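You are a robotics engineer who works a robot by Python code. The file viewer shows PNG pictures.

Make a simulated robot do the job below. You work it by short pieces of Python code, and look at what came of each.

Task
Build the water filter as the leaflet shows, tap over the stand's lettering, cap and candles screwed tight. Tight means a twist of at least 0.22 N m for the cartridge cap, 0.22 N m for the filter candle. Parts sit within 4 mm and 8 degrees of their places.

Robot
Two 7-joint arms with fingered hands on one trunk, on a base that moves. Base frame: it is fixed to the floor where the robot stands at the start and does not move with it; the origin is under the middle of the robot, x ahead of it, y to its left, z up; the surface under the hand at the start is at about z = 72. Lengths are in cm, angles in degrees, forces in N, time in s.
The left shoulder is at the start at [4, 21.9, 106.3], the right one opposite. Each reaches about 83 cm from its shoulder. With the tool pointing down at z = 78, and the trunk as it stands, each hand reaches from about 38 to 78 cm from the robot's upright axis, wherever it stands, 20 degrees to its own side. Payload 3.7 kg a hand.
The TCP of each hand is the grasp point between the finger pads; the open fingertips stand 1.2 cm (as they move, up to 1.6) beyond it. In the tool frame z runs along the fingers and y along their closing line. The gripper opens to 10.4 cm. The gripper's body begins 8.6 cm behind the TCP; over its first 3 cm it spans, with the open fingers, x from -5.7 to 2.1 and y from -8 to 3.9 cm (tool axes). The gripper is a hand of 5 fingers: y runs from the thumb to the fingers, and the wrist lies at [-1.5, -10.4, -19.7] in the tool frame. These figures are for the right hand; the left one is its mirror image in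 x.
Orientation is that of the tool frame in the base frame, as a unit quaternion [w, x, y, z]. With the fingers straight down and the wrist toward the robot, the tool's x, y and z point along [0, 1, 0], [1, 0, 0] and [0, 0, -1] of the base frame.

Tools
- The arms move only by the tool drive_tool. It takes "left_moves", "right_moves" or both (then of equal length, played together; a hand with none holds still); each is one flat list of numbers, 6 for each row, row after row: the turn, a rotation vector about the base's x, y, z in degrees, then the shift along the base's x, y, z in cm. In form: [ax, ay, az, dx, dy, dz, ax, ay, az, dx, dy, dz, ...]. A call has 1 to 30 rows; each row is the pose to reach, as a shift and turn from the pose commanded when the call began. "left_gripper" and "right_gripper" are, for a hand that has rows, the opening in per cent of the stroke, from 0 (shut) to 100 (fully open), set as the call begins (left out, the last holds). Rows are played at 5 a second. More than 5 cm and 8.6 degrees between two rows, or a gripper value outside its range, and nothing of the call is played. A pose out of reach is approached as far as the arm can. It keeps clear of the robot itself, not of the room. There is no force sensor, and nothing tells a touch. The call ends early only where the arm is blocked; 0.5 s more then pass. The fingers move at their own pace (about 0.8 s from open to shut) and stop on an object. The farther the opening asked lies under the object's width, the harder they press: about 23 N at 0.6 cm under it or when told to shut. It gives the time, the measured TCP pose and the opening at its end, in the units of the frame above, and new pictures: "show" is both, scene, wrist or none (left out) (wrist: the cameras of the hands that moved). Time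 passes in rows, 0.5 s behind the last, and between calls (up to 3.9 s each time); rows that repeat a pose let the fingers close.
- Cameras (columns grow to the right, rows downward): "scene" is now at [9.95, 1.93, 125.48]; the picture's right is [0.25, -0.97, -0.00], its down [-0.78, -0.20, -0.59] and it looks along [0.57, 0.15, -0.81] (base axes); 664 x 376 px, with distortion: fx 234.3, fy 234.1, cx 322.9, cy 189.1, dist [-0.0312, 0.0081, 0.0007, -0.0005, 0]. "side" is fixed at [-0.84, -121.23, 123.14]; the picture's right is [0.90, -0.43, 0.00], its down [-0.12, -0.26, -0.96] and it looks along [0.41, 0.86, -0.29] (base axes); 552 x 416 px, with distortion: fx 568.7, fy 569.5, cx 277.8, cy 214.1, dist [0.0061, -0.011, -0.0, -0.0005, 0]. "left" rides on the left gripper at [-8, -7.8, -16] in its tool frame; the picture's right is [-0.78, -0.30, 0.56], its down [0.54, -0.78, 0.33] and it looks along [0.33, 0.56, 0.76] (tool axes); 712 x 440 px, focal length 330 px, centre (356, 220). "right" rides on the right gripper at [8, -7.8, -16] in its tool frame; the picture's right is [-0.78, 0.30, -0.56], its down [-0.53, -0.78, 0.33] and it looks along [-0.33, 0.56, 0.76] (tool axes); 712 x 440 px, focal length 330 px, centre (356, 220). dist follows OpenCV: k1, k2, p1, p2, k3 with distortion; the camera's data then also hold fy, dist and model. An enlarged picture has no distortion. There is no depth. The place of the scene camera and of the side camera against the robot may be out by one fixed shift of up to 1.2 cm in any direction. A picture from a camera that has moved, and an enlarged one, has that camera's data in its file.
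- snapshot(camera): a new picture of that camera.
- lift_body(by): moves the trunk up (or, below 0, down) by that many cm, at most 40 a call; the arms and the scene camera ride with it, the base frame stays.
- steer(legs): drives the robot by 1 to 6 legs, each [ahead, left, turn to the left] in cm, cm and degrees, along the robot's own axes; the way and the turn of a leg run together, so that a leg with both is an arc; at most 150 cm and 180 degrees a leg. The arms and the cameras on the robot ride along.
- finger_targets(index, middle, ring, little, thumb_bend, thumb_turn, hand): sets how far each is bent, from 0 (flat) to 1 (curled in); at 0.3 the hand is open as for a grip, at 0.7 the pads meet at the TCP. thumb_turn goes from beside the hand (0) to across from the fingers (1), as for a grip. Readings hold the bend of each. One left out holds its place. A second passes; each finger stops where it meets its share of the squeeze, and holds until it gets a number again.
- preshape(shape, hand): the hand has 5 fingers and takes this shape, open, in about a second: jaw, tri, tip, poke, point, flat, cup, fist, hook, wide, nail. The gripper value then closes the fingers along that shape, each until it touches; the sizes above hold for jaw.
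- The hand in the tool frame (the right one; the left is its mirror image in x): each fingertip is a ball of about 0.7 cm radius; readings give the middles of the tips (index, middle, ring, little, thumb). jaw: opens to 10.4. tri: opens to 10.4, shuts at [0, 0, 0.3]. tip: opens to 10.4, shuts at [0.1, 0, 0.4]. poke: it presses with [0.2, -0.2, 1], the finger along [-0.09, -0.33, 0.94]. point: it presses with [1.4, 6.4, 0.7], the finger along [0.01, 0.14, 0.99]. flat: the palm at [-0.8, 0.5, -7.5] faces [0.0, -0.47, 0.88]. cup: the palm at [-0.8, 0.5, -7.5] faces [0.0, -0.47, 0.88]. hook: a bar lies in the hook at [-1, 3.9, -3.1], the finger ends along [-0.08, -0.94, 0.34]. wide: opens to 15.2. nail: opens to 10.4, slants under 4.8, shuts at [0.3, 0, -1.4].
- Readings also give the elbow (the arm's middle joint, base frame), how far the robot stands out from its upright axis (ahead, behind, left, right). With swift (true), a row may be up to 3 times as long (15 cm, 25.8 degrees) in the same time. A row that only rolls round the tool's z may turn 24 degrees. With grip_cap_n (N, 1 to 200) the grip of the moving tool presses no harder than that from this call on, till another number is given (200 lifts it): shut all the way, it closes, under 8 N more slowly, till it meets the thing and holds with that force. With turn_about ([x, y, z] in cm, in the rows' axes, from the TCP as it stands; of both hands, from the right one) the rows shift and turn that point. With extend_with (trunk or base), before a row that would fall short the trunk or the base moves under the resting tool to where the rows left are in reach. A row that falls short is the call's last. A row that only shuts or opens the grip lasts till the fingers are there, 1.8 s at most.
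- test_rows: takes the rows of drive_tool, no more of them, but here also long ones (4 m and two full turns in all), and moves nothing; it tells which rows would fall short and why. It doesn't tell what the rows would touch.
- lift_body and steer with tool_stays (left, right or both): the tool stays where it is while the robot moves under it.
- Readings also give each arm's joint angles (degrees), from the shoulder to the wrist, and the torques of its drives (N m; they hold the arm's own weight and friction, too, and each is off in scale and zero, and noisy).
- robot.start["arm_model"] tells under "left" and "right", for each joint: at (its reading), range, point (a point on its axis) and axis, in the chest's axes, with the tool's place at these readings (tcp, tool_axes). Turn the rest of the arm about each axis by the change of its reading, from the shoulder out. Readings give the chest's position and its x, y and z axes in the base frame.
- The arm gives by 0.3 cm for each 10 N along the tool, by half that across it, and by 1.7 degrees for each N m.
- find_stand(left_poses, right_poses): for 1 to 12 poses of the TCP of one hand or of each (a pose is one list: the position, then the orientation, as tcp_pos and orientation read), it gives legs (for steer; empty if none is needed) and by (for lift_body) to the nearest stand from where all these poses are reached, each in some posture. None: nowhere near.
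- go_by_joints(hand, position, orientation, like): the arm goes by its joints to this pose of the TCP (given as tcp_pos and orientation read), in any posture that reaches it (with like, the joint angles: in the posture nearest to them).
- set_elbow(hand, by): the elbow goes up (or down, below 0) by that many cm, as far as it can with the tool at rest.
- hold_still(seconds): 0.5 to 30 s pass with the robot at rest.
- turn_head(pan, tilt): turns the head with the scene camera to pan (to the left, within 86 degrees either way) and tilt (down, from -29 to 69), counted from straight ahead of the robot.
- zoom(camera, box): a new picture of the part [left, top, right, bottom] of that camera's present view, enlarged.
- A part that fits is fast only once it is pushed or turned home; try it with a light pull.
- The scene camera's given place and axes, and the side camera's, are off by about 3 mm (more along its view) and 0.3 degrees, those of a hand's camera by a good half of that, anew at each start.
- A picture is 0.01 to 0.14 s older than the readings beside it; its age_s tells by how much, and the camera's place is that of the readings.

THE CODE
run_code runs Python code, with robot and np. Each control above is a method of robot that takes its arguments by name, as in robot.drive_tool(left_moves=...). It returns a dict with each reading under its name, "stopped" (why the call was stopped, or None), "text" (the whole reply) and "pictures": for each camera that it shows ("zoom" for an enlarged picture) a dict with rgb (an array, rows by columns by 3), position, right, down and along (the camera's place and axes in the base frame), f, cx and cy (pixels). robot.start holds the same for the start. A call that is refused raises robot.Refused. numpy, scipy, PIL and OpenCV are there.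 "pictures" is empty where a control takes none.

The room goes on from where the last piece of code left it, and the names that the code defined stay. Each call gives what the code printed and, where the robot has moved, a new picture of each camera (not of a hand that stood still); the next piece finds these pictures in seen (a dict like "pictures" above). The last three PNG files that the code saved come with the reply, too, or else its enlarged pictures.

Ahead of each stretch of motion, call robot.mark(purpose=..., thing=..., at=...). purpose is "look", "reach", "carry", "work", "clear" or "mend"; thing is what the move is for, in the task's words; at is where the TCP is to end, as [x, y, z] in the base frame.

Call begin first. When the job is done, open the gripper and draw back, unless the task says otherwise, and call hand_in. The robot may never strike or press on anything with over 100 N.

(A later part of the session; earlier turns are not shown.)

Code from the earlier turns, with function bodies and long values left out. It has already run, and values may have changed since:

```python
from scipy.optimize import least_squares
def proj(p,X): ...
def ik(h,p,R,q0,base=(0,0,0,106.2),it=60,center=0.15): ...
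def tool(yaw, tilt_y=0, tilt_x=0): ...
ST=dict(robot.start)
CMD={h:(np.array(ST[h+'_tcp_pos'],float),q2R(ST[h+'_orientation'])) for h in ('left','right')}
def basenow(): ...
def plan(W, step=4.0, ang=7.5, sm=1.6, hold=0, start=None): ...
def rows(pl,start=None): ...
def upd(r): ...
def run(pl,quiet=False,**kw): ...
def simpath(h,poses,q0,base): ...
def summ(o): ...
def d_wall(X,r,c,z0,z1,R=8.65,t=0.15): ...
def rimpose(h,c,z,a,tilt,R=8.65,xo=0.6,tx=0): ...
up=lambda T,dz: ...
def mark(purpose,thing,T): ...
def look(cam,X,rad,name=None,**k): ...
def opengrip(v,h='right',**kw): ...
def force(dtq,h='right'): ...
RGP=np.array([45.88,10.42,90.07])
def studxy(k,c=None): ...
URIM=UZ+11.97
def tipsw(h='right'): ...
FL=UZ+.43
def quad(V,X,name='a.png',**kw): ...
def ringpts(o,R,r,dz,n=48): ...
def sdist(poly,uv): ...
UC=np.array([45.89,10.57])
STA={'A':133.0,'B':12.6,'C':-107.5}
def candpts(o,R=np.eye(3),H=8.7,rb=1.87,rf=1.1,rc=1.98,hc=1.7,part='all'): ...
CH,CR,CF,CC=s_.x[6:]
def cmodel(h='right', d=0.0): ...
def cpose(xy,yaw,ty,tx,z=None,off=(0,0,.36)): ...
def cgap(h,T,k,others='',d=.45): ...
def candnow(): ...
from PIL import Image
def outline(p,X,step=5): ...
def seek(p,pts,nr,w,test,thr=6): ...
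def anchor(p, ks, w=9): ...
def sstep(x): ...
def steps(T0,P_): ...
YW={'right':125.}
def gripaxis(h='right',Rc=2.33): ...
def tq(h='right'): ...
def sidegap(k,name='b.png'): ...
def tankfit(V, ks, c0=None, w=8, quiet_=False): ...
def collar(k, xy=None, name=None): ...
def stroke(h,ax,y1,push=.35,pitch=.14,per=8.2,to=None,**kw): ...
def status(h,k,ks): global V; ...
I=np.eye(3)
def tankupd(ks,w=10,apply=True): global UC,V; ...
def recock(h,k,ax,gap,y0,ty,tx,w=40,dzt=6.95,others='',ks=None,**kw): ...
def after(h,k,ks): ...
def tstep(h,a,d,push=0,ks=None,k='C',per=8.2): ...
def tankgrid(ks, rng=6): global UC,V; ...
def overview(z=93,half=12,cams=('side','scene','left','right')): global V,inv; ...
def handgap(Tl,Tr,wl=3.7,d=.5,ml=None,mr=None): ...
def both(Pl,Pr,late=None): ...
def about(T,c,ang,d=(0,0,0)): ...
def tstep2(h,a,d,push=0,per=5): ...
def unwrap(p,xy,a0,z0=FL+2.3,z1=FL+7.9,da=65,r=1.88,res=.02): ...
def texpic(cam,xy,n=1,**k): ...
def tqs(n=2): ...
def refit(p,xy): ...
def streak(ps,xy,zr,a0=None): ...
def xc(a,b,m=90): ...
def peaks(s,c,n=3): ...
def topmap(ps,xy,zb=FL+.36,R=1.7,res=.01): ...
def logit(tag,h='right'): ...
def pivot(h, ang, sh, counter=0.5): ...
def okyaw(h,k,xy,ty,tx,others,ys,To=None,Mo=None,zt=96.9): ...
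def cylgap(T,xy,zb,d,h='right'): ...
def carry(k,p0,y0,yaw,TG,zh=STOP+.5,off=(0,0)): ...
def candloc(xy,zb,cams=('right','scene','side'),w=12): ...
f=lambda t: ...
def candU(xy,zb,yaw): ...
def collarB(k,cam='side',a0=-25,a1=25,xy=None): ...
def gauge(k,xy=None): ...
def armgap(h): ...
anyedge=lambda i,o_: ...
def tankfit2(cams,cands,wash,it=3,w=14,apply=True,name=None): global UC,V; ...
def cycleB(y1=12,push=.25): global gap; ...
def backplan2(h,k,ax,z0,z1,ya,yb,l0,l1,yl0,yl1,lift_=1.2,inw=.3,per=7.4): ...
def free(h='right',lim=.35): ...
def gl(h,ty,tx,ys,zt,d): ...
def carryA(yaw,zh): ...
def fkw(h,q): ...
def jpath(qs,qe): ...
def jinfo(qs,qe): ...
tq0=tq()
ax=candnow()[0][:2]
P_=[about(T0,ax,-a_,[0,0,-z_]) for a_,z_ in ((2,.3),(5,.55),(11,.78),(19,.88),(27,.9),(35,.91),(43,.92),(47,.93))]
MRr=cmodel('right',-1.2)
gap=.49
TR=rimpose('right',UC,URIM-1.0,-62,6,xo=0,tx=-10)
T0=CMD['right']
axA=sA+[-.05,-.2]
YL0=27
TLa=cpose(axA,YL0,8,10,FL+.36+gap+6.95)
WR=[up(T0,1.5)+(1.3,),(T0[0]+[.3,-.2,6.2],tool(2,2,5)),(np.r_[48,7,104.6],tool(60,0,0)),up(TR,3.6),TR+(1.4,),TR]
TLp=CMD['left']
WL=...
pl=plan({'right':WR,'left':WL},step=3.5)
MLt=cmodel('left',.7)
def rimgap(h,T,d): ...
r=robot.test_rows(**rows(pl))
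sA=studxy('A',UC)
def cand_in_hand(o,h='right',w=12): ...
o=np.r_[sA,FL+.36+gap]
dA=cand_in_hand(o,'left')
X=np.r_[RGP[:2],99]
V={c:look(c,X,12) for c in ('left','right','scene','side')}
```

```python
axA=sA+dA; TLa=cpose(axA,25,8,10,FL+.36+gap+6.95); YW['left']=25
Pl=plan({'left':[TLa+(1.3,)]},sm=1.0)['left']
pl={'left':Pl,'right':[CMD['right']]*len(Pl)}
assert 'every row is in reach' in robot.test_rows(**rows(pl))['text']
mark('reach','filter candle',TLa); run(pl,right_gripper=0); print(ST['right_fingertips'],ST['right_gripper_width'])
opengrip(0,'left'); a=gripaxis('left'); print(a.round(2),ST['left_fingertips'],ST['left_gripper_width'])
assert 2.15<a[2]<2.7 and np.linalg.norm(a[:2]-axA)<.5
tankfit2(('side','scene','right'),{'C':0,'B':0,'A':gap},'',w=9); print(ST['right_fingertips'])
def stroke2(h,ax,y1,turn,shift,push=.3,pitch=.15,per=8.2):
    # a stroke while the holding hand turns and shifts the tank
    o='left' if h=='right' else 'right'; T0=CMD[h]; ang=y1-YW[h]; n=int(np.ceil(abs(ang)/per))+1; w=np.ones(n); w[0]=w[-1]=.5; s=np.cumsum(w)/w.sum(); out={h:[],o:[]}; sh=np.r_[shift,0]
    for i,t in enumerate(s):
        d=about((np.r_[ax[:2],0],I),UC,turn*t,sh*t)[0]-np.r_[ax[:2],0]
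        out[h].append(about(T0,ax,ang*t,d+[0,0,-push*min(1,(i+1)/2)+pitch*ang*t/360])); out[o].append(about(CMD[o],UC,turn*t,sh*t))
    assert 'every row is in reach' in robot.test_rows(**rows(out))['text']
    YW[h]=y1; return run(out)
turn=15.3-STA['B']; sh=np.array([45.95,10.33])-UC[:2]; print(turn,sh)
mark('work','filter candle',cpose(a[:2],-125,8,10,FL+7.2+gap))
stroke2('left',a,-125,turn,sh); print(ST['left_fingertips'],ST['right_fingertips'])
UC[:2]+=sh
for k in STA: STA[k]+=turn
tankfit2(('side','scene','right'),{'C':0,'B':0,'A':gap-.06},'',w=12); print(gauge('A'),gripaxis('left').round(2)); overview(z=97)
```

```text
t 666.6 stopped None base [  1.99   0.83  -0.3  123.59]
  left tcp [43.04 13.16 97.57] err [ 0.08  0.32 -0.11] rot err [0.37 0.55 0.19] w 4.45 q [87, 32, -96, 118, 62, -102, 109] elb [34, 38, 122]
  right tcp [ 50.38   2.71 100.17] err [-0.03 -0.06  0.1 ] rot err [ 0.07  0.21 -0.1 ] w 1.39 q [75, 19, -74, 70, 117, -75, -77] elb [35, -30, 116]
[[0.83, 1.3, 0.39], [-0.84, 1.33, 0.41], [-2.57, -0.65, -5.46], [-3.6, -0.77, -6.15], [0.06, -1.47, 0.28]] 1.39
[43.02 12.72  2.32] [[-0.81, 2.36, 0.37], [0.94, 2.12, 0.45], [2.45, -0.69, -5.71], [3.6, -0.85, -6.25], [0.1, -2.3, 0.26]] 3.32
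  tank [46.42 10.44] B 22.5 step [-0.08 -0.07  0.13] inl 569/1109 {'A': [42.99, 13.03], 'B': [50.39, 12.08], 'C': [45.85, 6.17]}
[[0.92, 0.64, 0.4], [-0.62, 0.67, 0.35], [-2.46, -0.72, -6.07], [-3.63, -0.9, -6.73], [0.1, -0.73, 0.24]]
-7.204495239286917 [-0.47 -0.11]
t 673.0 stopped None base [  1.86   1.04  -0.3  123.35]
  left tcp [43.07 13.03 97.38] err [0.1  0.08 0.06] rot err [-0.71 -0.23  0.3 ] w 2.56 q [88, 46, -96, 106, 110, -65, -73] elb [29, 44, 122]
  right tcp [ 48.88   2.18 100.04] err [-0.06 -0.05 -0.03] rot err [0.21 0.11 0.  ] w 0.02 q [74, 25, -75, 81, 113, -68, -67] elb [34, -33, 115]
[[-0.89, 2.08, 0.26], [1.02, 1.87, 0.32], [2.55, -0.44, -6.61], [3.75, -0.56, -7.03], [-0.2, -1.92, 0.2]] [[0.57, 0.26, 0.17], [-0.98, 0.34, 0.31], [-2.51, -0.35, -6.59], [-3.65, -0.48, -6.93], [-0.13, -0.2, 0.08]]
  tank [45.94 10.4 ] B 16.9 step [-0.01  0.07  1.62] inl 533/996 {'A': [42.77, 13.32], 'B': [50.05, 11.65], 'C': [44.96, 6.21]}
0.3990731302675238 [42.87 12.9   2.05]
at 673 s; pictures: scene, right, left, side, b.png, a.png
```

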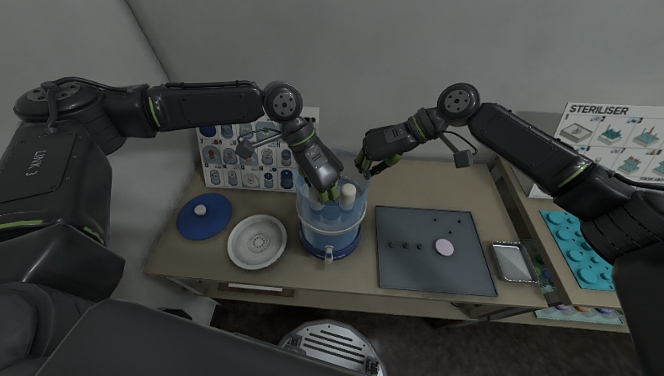

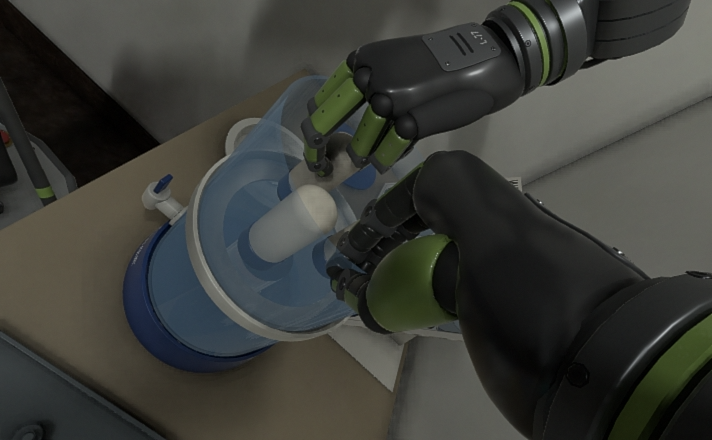

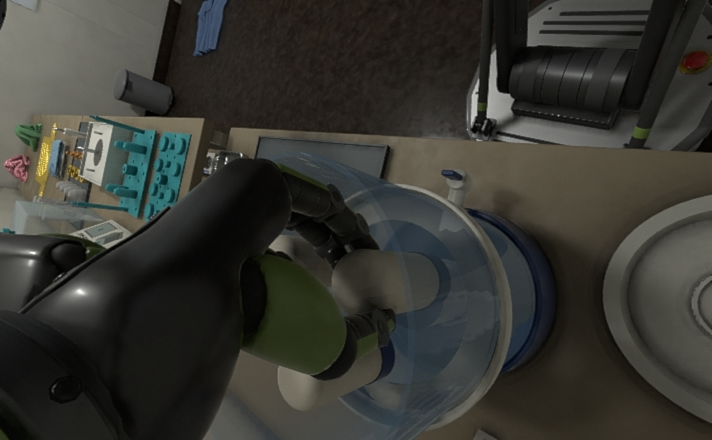

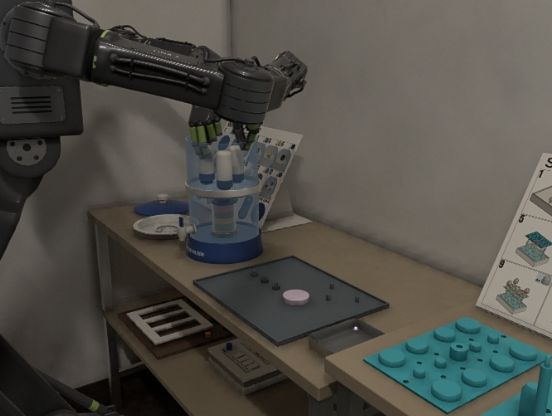

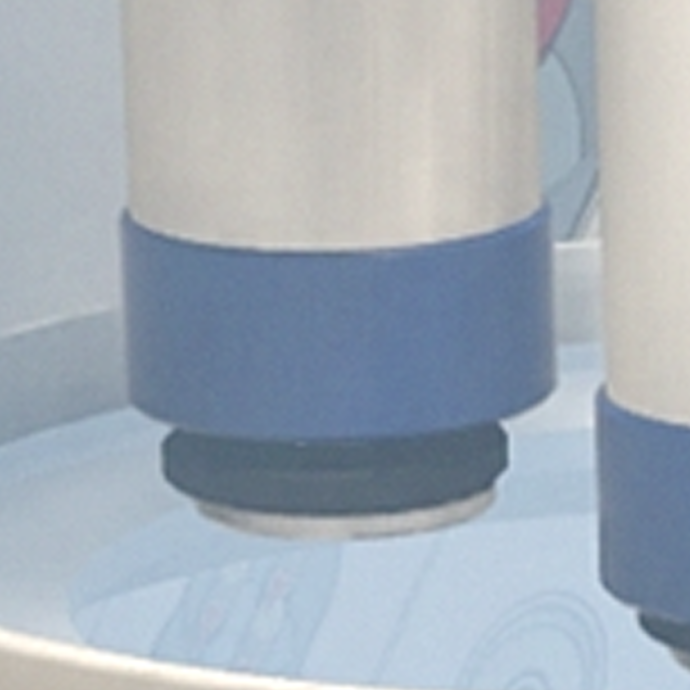

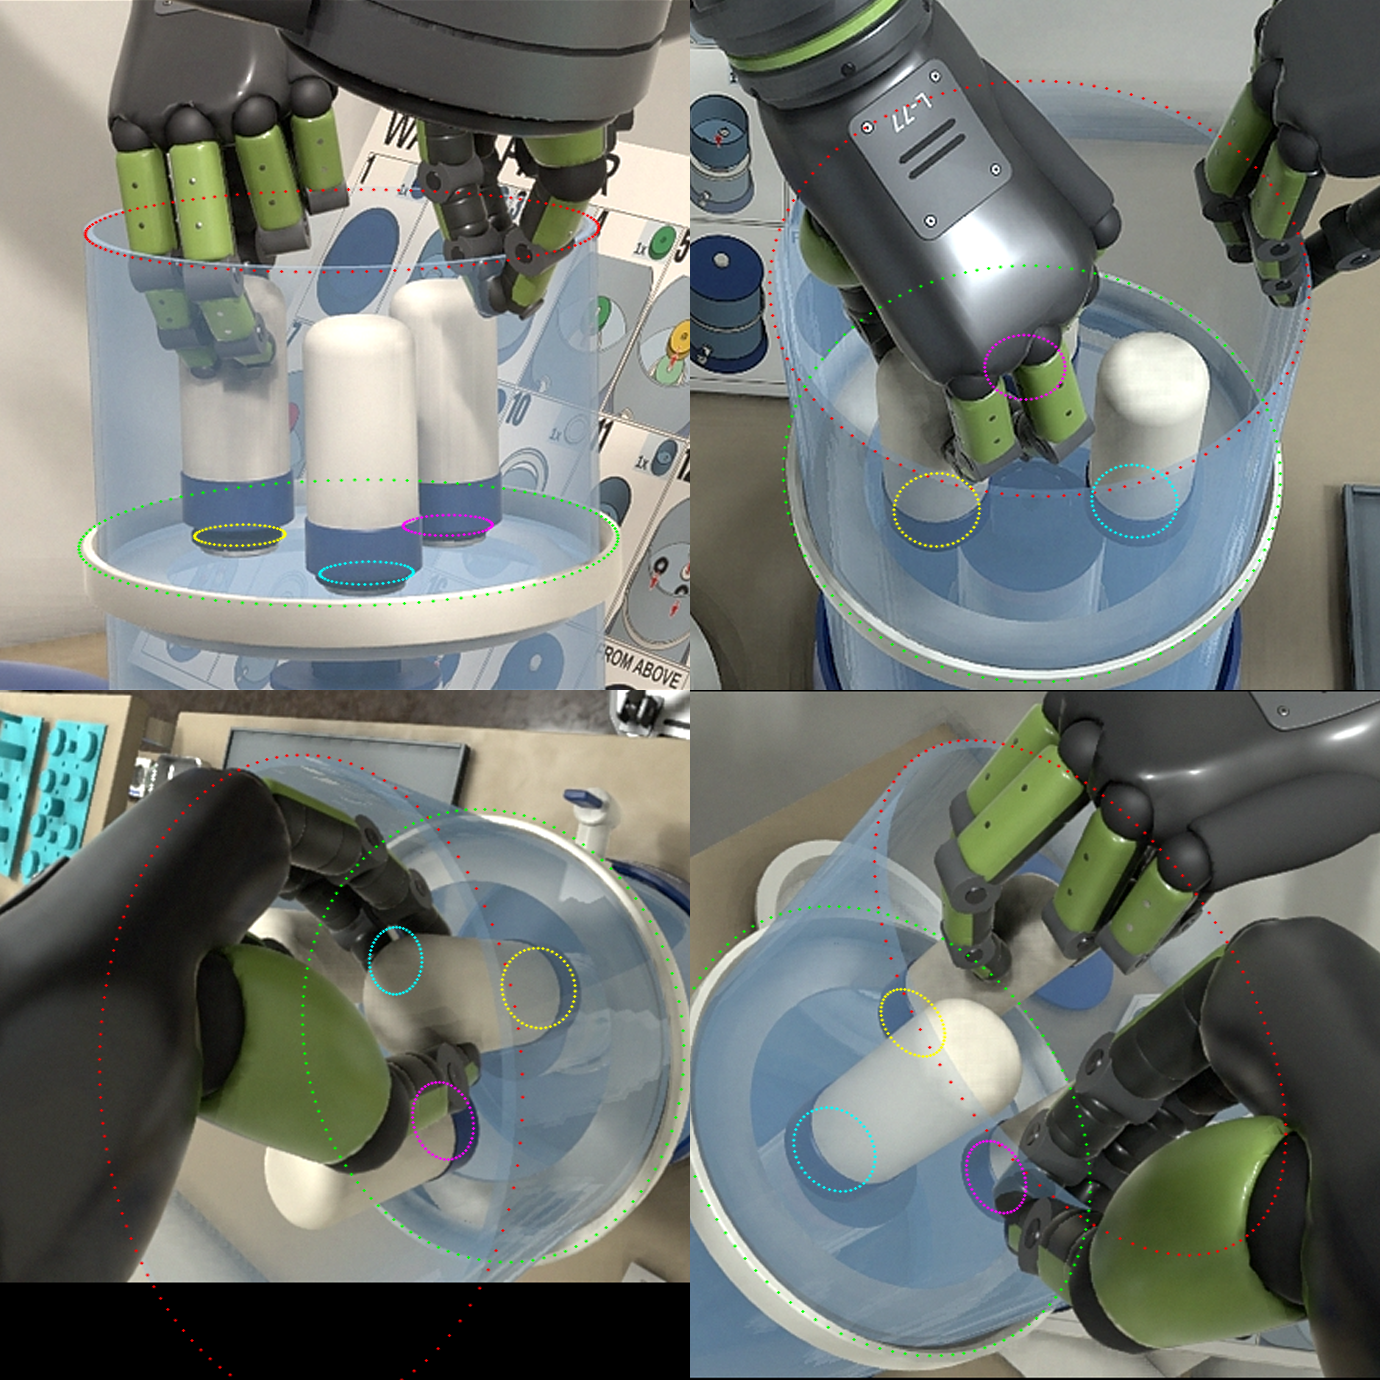

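```python
gap=.42; axA=np.array([42.85,13.1])
def cycleA(y1=-122,y0=18,segs=None):
    global gap,axA
    a=recock('left','A',axA,gap,y0,8,10,dzt=6.95,others='BC',lift_=1.8,inw=.2)
    tankfit2(('side','scene'),{'C':0,'B':0,'A':gap},'',w=9); g0=gauge('A')
    mark('work','filter candle',cpose(a[:2],y1,8,10,FL+7.2+gap))
    for i,y in enumerate(segs or (y1,)):
        ya=YW['left']; stroke('left',a,y,push=.3 if i==0 else 0,pitch=.15,to=(a[:2]+axA)/2 if segs is None else None); gap=max(0,gap-.15*(ya-y)/360)
        print('  gap %.3f -> %.3f'%(g0,gauge('A')),np.array(ST['left_fingertips'])[[0,1,4]].tolist(),'arm gap %.1f'%armgap('left'))
        if segs and not free('left',.33): break
    axA=axA*.6+a[:2]*.4
    return a
for i in range(3):
    a=cycleA()
    if not free('left',.45) or abs(STA['B']-14.6)>7: break
print(gap,ST['right_fingertips']); overview(z=97)
```

```text
regrip axis [42.85 13.13  2.38] w 3.55 min gap 0.78 [[-0.86, 2.29, 0.4], [0.96, 2.21, 0.29], [-0.06, -2.42, 0.3]]
  tank [45.9  10.42] B 16.1 step [-0.03  0.02 -0.87] inl 504/716 {'A': [42.79, 13.38], 'B': [50.03, 11.61], 'C': [44.86, 6.25]}
t 682.3 stopped None base [  1.82   1.02  -0.3  123.54]
  left tcp [42.87 13.41 97.54] err [0.11 0.3  0.29] rot err [-0.65 -0.34  0.29] w 3.05 q [92, 47, -101, 107, 111, -61, -71] elb [29, 45, 124]
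  gap 0.418 -> 0.366 [[-0.76, 2.25, 0.41], [0.86, 2.17, 0.4], [0.06, -2.3, 0.29]] arm gap 13.3
  regrip axis [42.83 13.28  2.25] w 2.96 min gap 0.80 [[-0.88, 2.1, 0.43], [0.93, 2.17, 0.43], [0.03, -2.24, 0.33]]
  tank [45.91 10.39] B 15.8 step [ 0.01 -0.02 -0.29] inl 500/725 {'A': [42.81, 13.37], 'B': [50.05, 11.56], 'C': [44.85, 6.23]}
t 691.6 stopped None base [  1.74   0.89  -0.3  123.03]
  left tcp [42.83 13.52 97.53] err [0.19 0.23 0.34] rot err [-0.99 -0.15  0.63] w 2.38 q [97, 46, -107, 107, 115, -58, -72] elb [29, 44, 125]
  gap 0.362 -> 0.298 [[-0.82, 2.03, 0.35], [0.9, 2.08, 0.38], [0.09, -2.03, 0.3]] arm gap 13.1
  regrip axis [42.79 13.17  2.34] w 2.71 min gap 0.72 [[-0.89, 2.18, 0.4], [1.01, 2.09, 0.44], [0.01, -2.44, 0.29]]
  tank [46.03 10.42] B 15.0 step [ 0.11  0.02 -0.74] inl 530/731 {'A': [42.96, 13.43], 'B': [50.18, 11.53], 'C': [44.91, 6.26]}
t 701.3 stopped None base [  1.96   1.    -0.3  123.56]
  left tcp [42.85 13.38 97.31] err [0.14 0.27 0.17] rot err [-0.56 -0.01  0.31] w 2.61 q [99, 45, -111, 107, 116, -56, -73] elb [29, 44, 127]
  gap 0.304 -> 0.225 [[-0.92, 2.08, 0.44], [1.01, 2.09, 0.44], [0.01, -2.44, 0.29]] arm gap 13.1
0.24499999999999994 [[0.51, 0.36, 0.14], [-0.86, 0.32, 0.29], [-2.51, -0.35, -6.59], [-3.65, -0.48, -6.93], [-0.16, -0.28, 0.14]]
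at 701 s; pictures: scene, side, b.png, a.png
```

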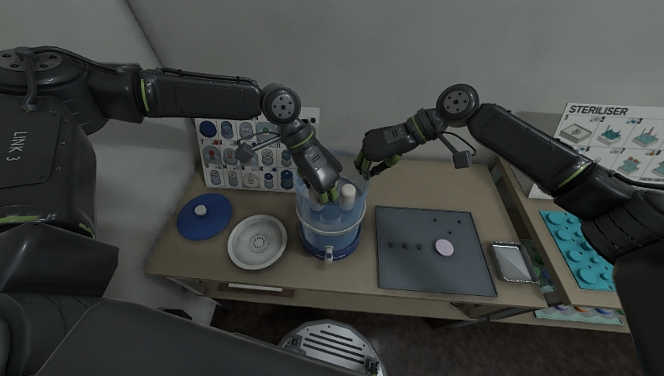

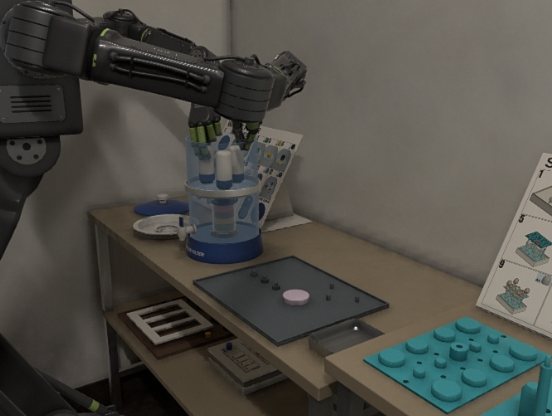

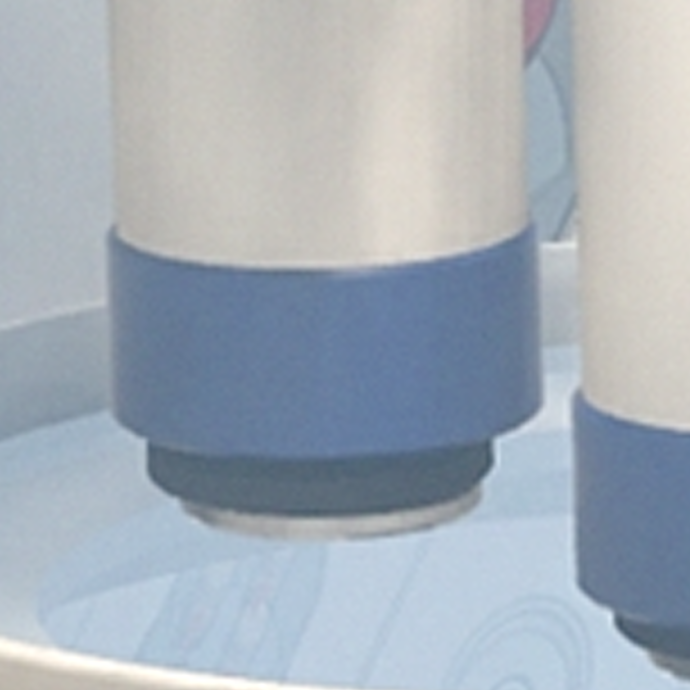

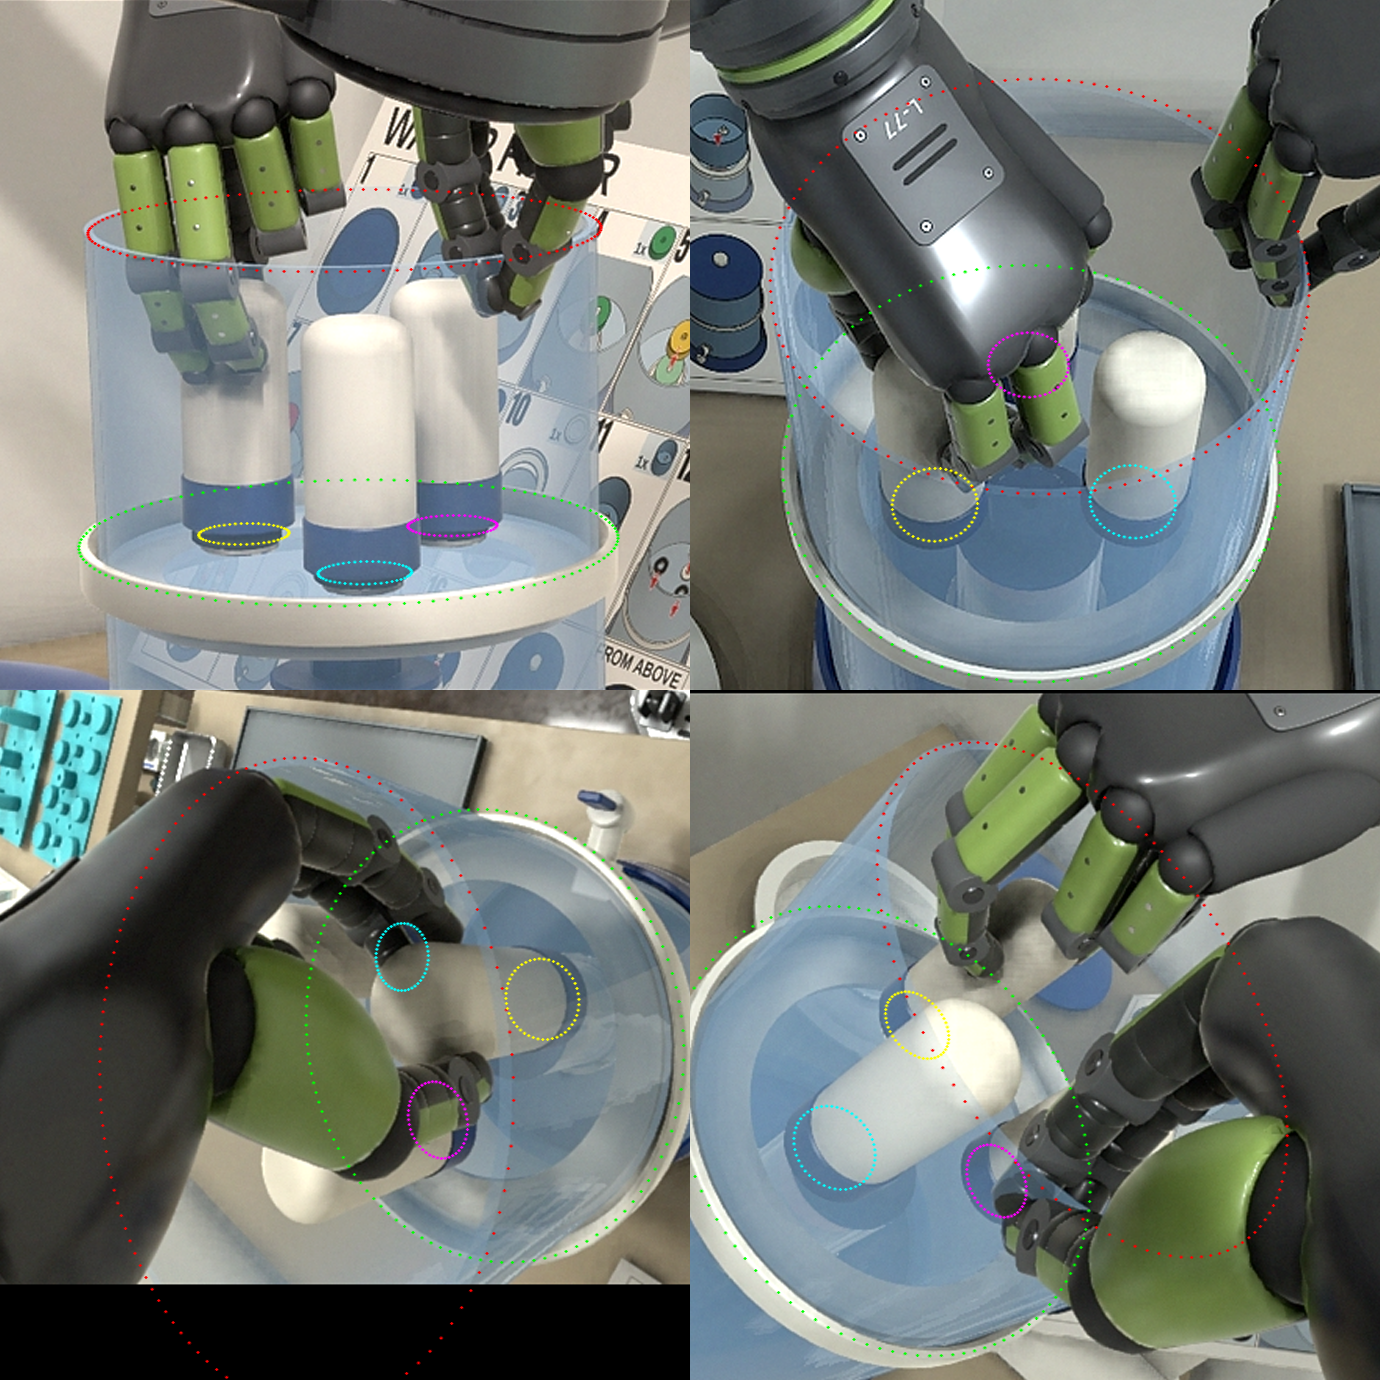

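```python
for i in range(3):
    a=cycleA()
    assert free('left',.4) and abs(STA['B']-14.6)<7
a=cycleA(segs=(-62,-92,-122))
print(gap,YW); overview(z=97)
```

```text
regrip axis [42.88 13.15  2.28] w 2.9 min gap 0.64 [[-0.85, 2.26, 0.46], [1.04, 2.07, 0.42], [0.01, -2.28, 0.31]]
  tank [45.94 10.36] B 15.6 step [-0.08 -0.06  0.56] inl 519/734 {'A': [42.85, 13.35], 'B': [50.08, 11.51], 'C': [44.86, 6.2]}
t 711.5 stopped None base [  1.89   1.05  -0.3  123.26]
  left tcp [42.98 13.1  97.3 ] err [ 0.14 -0.05  0.22] rot err [-0.52 -0.37  0.05] w 2.78 q [101, 44, -113, 107, 118, -54, -74] elb [29, 43, 127]
  gap 0.247 -> 0.179 [[-0.97, 2.18, 0.4], [0.87, 2.02, 0.29], [0.01, -2.28, 0.31]] arm gap 13.1
  regrip axis [42.84 13.21  2.38] w 3.3 min gap 0.66 [[-0.91, 2.26, 0.44], [0.88, 2.24, 0.29], [-0.02, -2.41, 0.33]]
  tank [45.95 10.33] B 15.2 step [ 0.01 -0.02 -0.43] inl 533/733 {'A': [42.88, 13.34], 'B': [50.1, 11.46], 'C': [44.84, 6.18]}
t 720.9 stopped None base [  1.87   0.97  -0.3  123.54]
  left tcp [42.88 13.25 97.21] err [0.15 0.06 0.19] rot err [-0.62 -0.23  0.3 ] w 2.85 q [99, 45, -111, 107, 116, -55, -73] elb [29, 44, 127]
  gap 0.183 -> 0.115 [[-0.89, 2.21, 0.42], [0.88, 2.1, 0.39], [0.0, -2.34, 0.32]] arm gap 13.0
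  regrip axis [42.78 13.26  2.27] w 2.91 min gap 0.60 [[-0.91, 2.09, 0.46], [0.8, 2.15, 0.4], [-0.13, -2.33, 0.31]]
  tank [45.91 10.33] B 15.6 step [-0.05 -0.    0.41] inl 525/736 {'A': [42.81, 13.32], 'B': [50.05, 11.49], 'C': [44.83, 6.17]}
t 731.0 stopped None base [  1.78   1.    -0.3  123.62]
  left tcp [42.81 13.35 97.2 ] err [0.17 0.13 0.24] rot err [-0.49 -0.16  0.43] w 2.88 q [100, 45, -112, 107, 116, -55, -73] elb [29, 44, 127]
  gap 0.134 -> 0.079 [[-0.91, 2.09, 0.46], [0.99, 2.09, 0.25], [0.11, -2.36, 0.2]] arm gap 13.0
  regrip axis [42.87 13.13  2.3 ] w 3.09 min gap 0.57 [[-0.9, 2.25, 0.39], [0.86, 2.14, 0.42], [-0.09, -2.32, 0.31]]
  tank [46.   10.37] B 15.0 step [ 0.1   0.04 -0.59] inl 506/736 {'A': [42.94, 13.39], 'B': [50.16, 11.49], 'C': [44.88, 6.22]}
t 739.2 stopped None base [  1.81   0.89  -0.3  123.52]
  left tcp [43.09 13.3  97.22] err [0.16 0.18 0.29] rot err [-0.28 -0.41  0.27] w 2.85 q [110, 44, -125, 122, 72, -41, 22] elb [28, 44, 131]
  gap 0.072 -> 0.007 [[-0.95, 2.2, 0.41], [0.95, 1.99, 0.44], [-0.09, -2.32, 0.31]] arm gap 13.0
t 740.6 stopped None base [  1.82   0.89  -0.3  123.53]
  left tcp [43.09 13.17 97.05] err [0.17 0.08 0.13] rot err [-0.34 -0.25  0.33] w 2.85 q [107, 46, -121, 115, 100, -40, -32] elb [29, 44, 129]
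  gap 0.072 -> 0.002 [[-0.95, 2.2, 0.41], [1.06, 2.06, 0.33], [-0.09, -2.41, 0.28]] arm gap 12.9
t 742.1 stopped None base [  1.87   0.93  -0.3  123.53]
  left tcp [43.1  13.23 97.17] err [0.2  0.16 0.27] rot err [-0.62 -0.78  1.2 ] w 2.79 q [100, 44, -113, 107, 117, -54, -73] elb [30, 44, 127]
  gap 0.072 -> 0.023 [[-0.71, 2.31, 0.45], [0.87, 1.94, 0.41], [-0.54, -2.31, 0.31]] arm gap 12.9
0.011666666666666575 {'right': -8, 'left': -122}
at 742 s; pictures: scene, left, side, b.png, a.png
```

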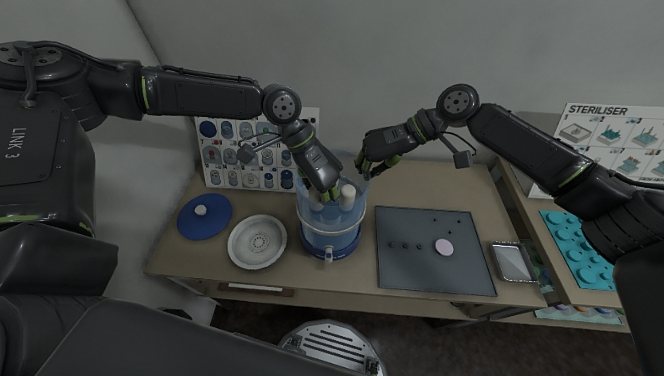

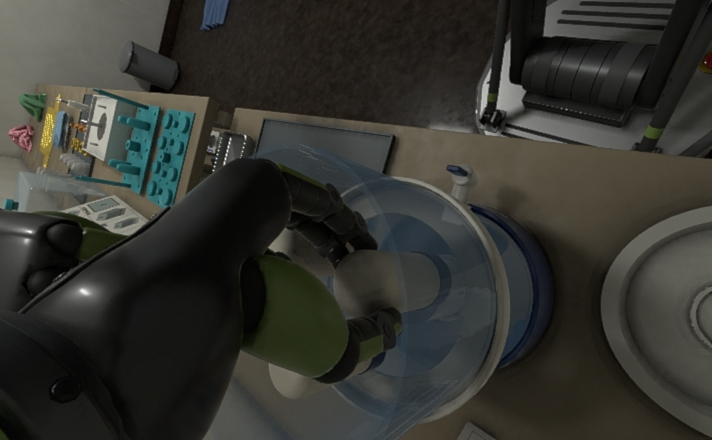

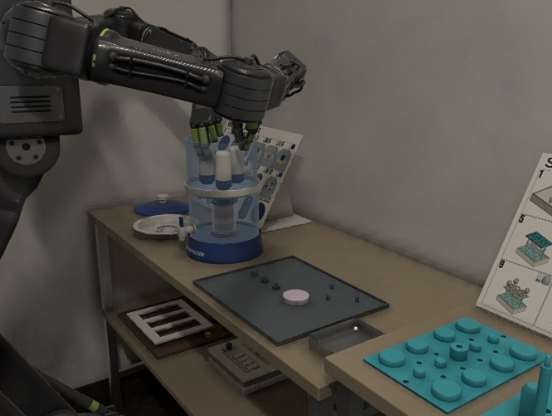

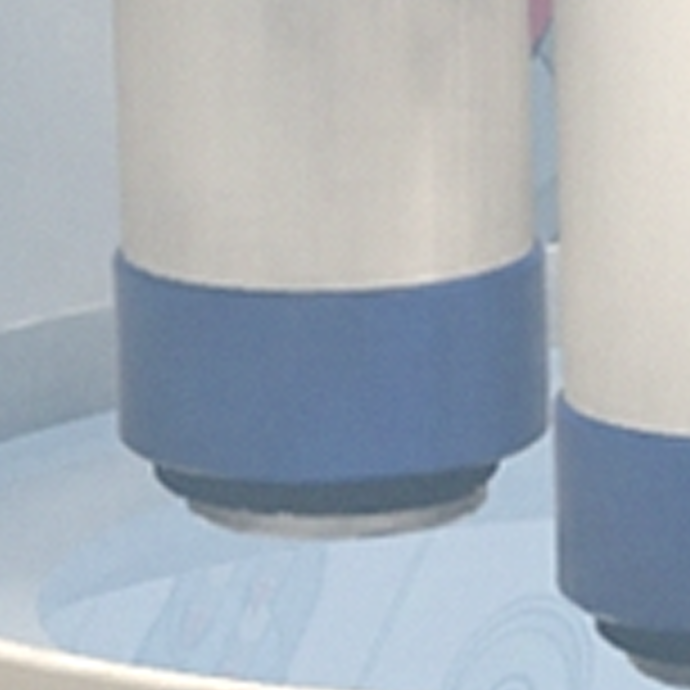

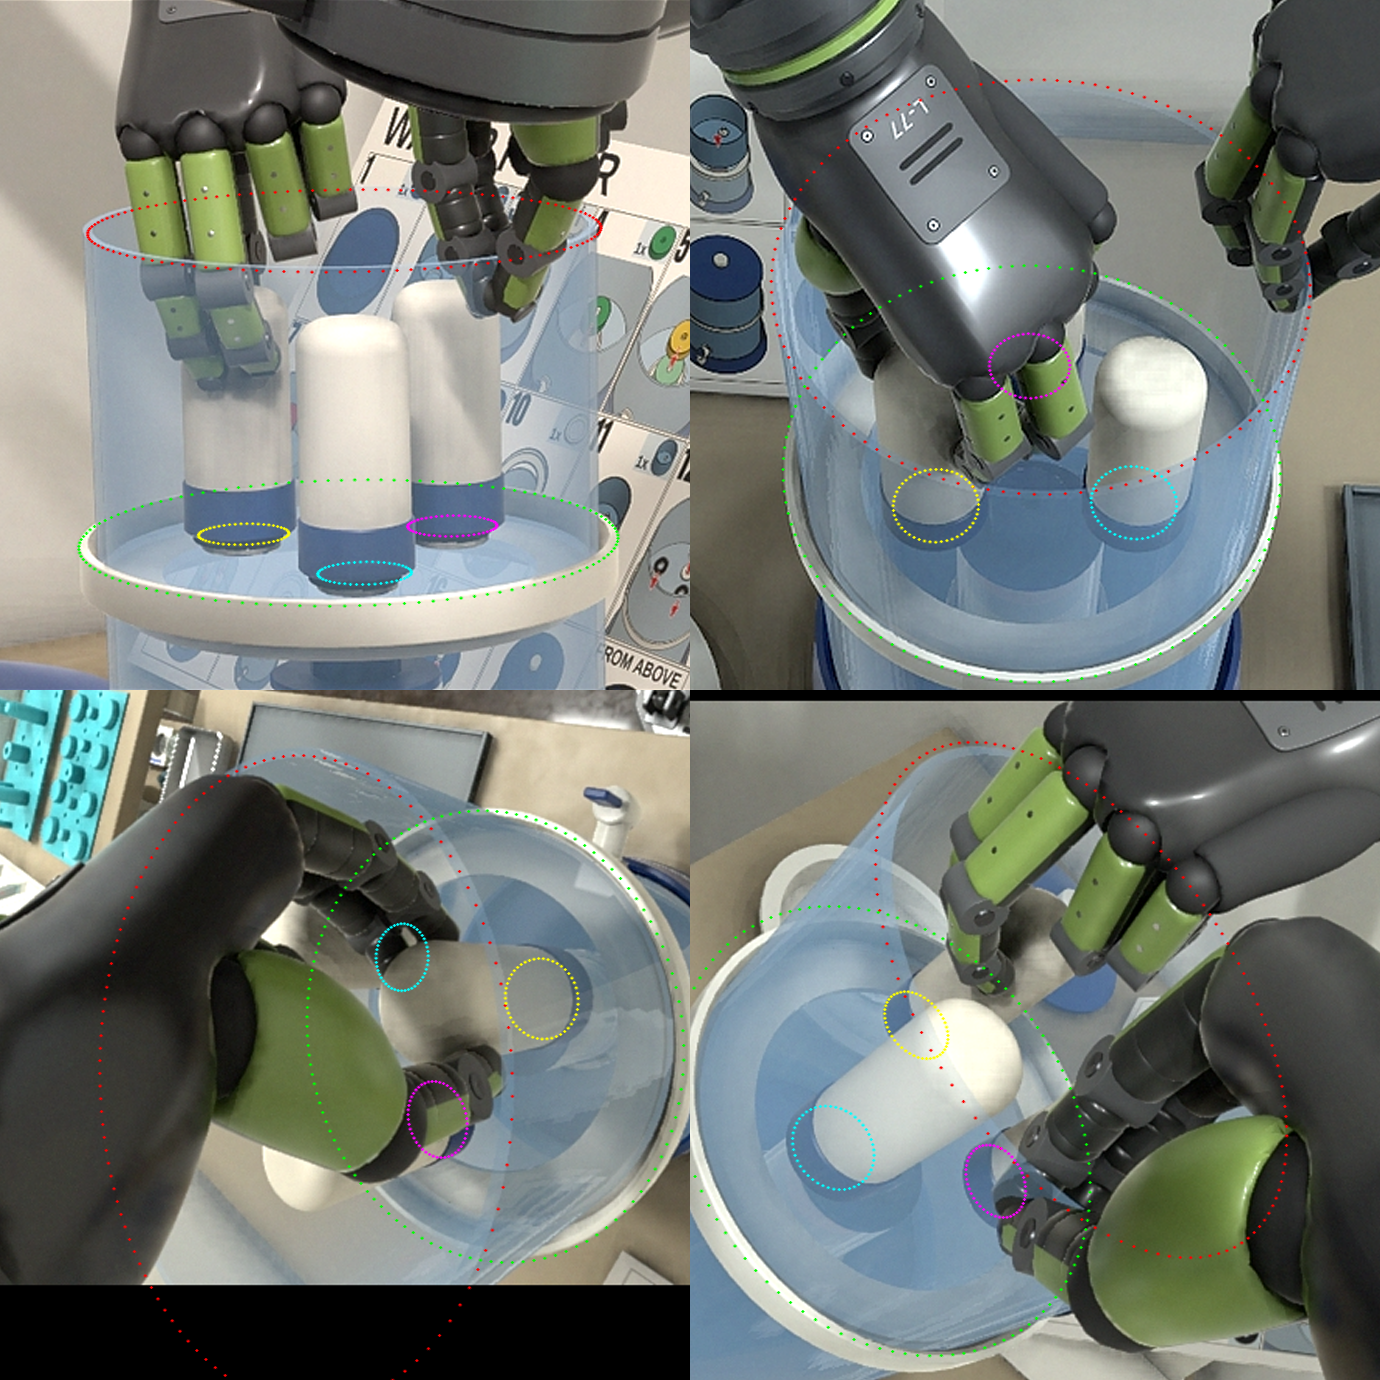

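```python
import inspect
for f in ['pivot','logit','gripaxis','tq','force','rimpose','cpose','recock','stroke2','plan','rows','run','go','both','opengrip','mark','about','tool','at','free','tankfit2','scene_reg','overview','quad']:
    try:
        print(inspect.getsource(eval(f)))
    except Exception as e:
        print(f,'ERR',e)
```

```text
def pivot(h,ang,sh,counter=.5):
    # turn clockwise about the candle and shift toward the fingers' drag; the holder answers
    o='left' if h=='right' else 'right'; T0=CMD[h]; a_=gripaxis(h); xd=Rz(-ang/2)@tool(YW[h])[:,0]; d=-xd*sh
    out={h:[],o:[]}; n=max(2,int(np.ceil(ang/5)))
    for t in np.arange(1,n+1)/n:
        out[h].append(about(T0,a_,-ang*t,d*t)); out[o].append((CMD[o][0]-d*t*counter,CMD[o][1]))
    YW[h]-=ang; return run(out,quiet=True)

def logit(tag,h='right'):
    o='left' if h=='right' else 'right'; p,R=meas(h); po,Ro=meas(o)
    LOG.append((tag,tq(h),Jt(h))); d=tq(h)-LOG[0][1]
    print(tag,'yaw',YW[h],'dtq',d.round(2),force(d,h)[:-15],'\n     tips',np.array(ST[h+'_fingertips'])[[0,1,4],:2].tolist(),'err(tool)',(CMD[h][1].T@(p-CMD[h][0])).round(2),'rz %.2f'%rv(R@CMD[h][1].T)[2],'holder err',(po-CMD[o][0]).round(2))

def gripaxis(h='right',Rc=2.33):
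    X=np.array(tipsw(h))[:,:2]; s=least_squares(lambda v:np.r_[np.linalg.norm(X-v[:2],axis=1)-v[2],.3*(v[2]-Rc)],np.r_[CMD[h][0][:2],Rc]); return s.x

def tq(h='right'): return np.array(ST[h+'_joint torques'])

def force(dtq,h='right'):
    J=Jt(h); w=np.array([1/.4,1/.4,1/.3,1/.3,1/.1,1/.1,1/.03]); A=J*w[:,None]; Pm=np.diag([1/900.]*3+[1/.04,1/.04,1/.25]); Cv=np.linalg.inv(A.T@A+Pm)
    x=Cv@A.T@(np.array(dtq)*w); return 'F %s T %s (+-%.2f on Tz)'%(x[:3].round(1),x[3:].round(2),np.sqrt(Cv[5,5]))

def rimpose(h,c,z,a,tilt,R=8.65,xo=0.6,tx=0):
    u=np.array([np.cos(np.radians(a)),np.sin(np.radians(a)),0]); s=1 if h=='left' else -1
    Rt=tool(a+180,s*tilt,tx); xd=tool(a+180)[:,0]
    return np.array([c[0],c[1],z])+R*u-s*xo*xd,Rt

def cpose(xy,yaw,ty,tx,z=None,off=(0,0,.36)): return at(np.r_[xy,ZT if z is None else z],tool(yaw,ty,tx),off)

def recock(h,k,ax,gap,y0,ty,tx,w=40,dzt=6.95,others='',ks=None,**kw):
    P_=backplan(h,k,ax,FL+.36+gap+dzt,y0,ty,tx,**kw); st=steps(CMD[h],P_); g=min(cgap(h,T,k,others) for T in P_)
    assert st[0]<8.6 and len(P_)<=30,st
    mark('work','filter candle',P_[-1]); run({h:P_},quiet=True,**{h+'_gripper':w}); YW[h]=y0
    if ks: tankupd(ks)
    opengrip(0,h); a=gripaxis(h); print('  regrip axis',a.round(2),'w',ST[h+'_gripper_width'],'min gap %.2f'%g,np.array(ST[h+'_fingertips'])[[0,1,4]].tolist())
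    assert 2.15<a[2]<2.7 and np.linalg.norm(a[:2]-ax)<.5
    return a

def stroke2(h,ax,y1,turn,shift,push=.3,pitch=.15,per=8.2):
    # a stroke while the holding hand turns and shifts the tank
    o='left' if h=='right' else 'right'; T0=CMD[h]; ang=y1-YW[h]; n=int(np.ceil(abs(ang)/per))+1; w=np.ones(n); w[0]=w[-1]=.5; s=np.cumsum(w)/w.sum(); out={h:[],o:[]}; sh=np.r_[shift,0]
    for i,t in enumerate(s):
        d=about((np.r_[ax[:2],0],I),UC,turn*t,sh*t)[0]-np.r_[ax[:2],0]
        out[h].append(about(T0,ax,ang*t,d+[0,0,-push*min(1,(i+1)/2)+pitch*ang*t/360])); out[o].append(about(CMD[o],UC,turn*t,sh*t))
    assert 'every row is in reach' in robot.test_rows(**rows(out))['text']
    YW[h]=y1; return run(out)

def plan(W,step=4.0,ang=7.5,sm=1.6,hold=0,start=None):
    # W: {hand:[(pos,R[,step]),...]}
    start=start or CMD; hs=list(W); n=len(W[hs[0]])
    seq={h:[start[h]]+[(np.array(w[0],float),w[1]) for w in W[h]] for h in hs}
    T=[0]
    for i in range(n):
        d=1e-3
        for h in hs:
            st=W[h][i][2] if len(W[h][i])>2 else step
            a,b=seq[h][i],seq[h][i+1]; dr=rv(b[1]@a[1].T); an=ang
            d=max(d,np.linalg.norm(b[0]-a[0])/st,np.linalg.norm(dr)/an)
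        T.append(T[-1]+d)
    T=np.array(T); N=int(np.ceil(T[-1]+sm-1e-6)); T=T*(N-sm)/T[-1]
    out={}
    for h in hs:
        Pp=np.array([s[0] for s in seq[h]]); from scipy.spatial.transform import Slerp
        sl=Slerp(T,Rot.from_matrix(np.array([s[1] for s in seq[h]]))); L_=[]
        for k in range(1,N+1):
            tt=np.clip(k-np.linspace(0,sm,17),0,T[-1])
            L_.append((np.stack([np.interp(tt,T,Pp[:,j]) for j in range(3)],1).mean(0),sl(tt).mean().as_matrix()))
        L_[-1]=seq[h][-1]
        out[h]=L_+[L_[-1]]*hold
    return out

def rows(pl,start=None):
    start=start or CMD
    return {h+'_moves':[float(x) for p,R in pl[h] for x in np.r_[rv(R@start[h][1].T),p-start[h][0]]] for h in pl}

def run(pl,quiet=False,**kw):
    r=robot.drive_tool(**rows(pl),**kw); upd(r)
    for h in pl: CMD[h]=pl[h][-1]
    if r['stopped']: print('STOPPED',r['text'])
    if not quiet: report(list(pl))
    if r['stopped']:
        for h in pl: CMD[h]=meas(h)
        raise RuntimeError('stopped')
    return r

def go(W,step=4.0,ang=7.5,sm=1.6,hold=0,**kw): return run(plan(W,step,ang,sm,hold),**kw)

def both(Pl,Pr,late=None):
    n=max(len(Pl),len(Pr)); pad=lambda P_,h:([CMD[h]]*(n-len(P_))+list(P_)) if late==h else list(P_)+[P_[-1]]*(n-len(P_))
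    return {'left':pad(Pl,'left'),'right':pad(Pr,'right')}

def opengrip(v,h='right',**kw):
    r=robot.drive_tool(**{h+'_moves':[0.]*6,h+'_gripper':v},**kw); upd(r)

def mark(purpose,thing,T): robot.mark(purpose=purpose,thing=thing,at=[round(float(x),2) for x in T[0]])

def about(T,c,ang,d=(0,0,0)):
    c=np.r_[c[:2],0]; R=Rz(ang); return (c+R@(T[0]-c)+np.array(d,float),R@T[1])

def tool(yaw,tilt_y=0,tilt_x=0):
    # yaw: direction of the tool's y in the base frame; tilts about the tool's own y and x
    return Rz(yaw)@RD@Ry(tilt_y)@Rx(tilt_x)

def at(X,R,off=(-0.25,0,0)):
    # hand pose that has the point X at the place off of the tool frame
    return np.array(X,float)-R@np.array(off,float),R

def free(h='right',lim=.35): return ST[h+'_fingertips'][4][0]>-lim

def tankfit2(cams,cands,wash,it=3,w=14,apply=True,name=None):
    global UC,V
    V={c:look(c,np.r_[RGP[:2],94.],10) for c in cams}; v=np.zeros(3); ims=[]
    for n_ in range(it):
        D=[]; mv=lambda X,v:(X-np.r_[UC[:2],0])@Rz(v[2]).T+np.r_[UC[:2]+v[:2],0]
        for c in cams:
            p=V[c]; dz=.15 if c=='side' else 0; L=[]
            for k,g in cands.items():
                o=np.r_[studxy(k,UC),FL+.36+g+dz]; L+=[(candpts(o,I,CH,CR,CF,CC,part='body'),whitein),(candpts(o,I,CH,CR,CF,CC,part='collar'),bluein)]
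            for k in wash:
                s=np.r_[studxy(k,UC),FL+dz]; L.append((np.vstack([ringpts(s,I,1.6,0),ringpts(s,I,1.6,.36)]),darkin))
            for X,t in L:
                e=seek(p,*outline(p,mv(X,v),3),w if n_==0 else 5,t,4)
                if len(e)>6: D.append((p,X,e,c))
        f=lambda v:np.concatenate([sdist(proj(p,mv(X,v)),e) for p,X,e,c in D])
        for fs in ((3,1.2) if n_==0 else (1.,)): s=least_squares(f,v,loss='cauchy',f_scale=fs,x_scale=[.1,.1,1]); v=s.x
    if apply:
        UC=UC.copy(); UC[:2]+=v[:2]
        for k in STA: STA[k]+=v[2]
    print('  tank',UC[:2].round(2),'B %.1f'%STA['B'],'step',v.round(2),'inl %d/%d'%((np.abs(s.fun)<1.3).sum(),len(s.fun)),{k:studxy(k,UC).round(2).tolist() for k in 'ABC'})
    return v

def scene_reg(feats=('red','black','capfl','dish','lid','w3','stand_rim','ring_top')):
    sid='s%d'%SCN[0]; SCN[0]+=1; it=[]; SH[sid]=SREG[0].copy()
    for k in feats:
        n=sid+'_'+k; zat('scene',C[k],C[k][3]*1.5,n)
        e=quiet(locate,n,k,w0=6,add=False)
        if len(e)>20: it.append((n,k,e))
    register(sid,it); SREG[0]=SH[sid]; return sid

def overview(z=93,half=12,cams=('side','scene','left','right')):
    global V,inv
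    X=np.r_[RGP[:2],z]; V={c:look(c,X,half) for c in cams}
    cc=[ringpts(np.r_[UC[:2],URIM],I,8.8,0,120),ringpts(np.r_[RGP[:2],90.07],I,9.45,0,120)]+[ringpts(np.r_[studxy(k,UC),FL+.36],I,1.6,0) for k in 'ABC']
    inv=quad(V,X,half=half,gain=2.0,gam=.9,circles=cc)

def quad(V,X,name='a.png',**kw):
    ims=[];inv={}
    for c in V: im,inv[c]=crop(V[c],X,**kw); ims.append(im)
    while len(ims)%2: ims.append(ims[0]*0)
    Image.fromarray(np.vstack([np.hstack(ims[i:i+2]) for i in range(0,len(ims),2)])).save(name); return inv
at 742 s; pictures: none, as the robot has not moved
```

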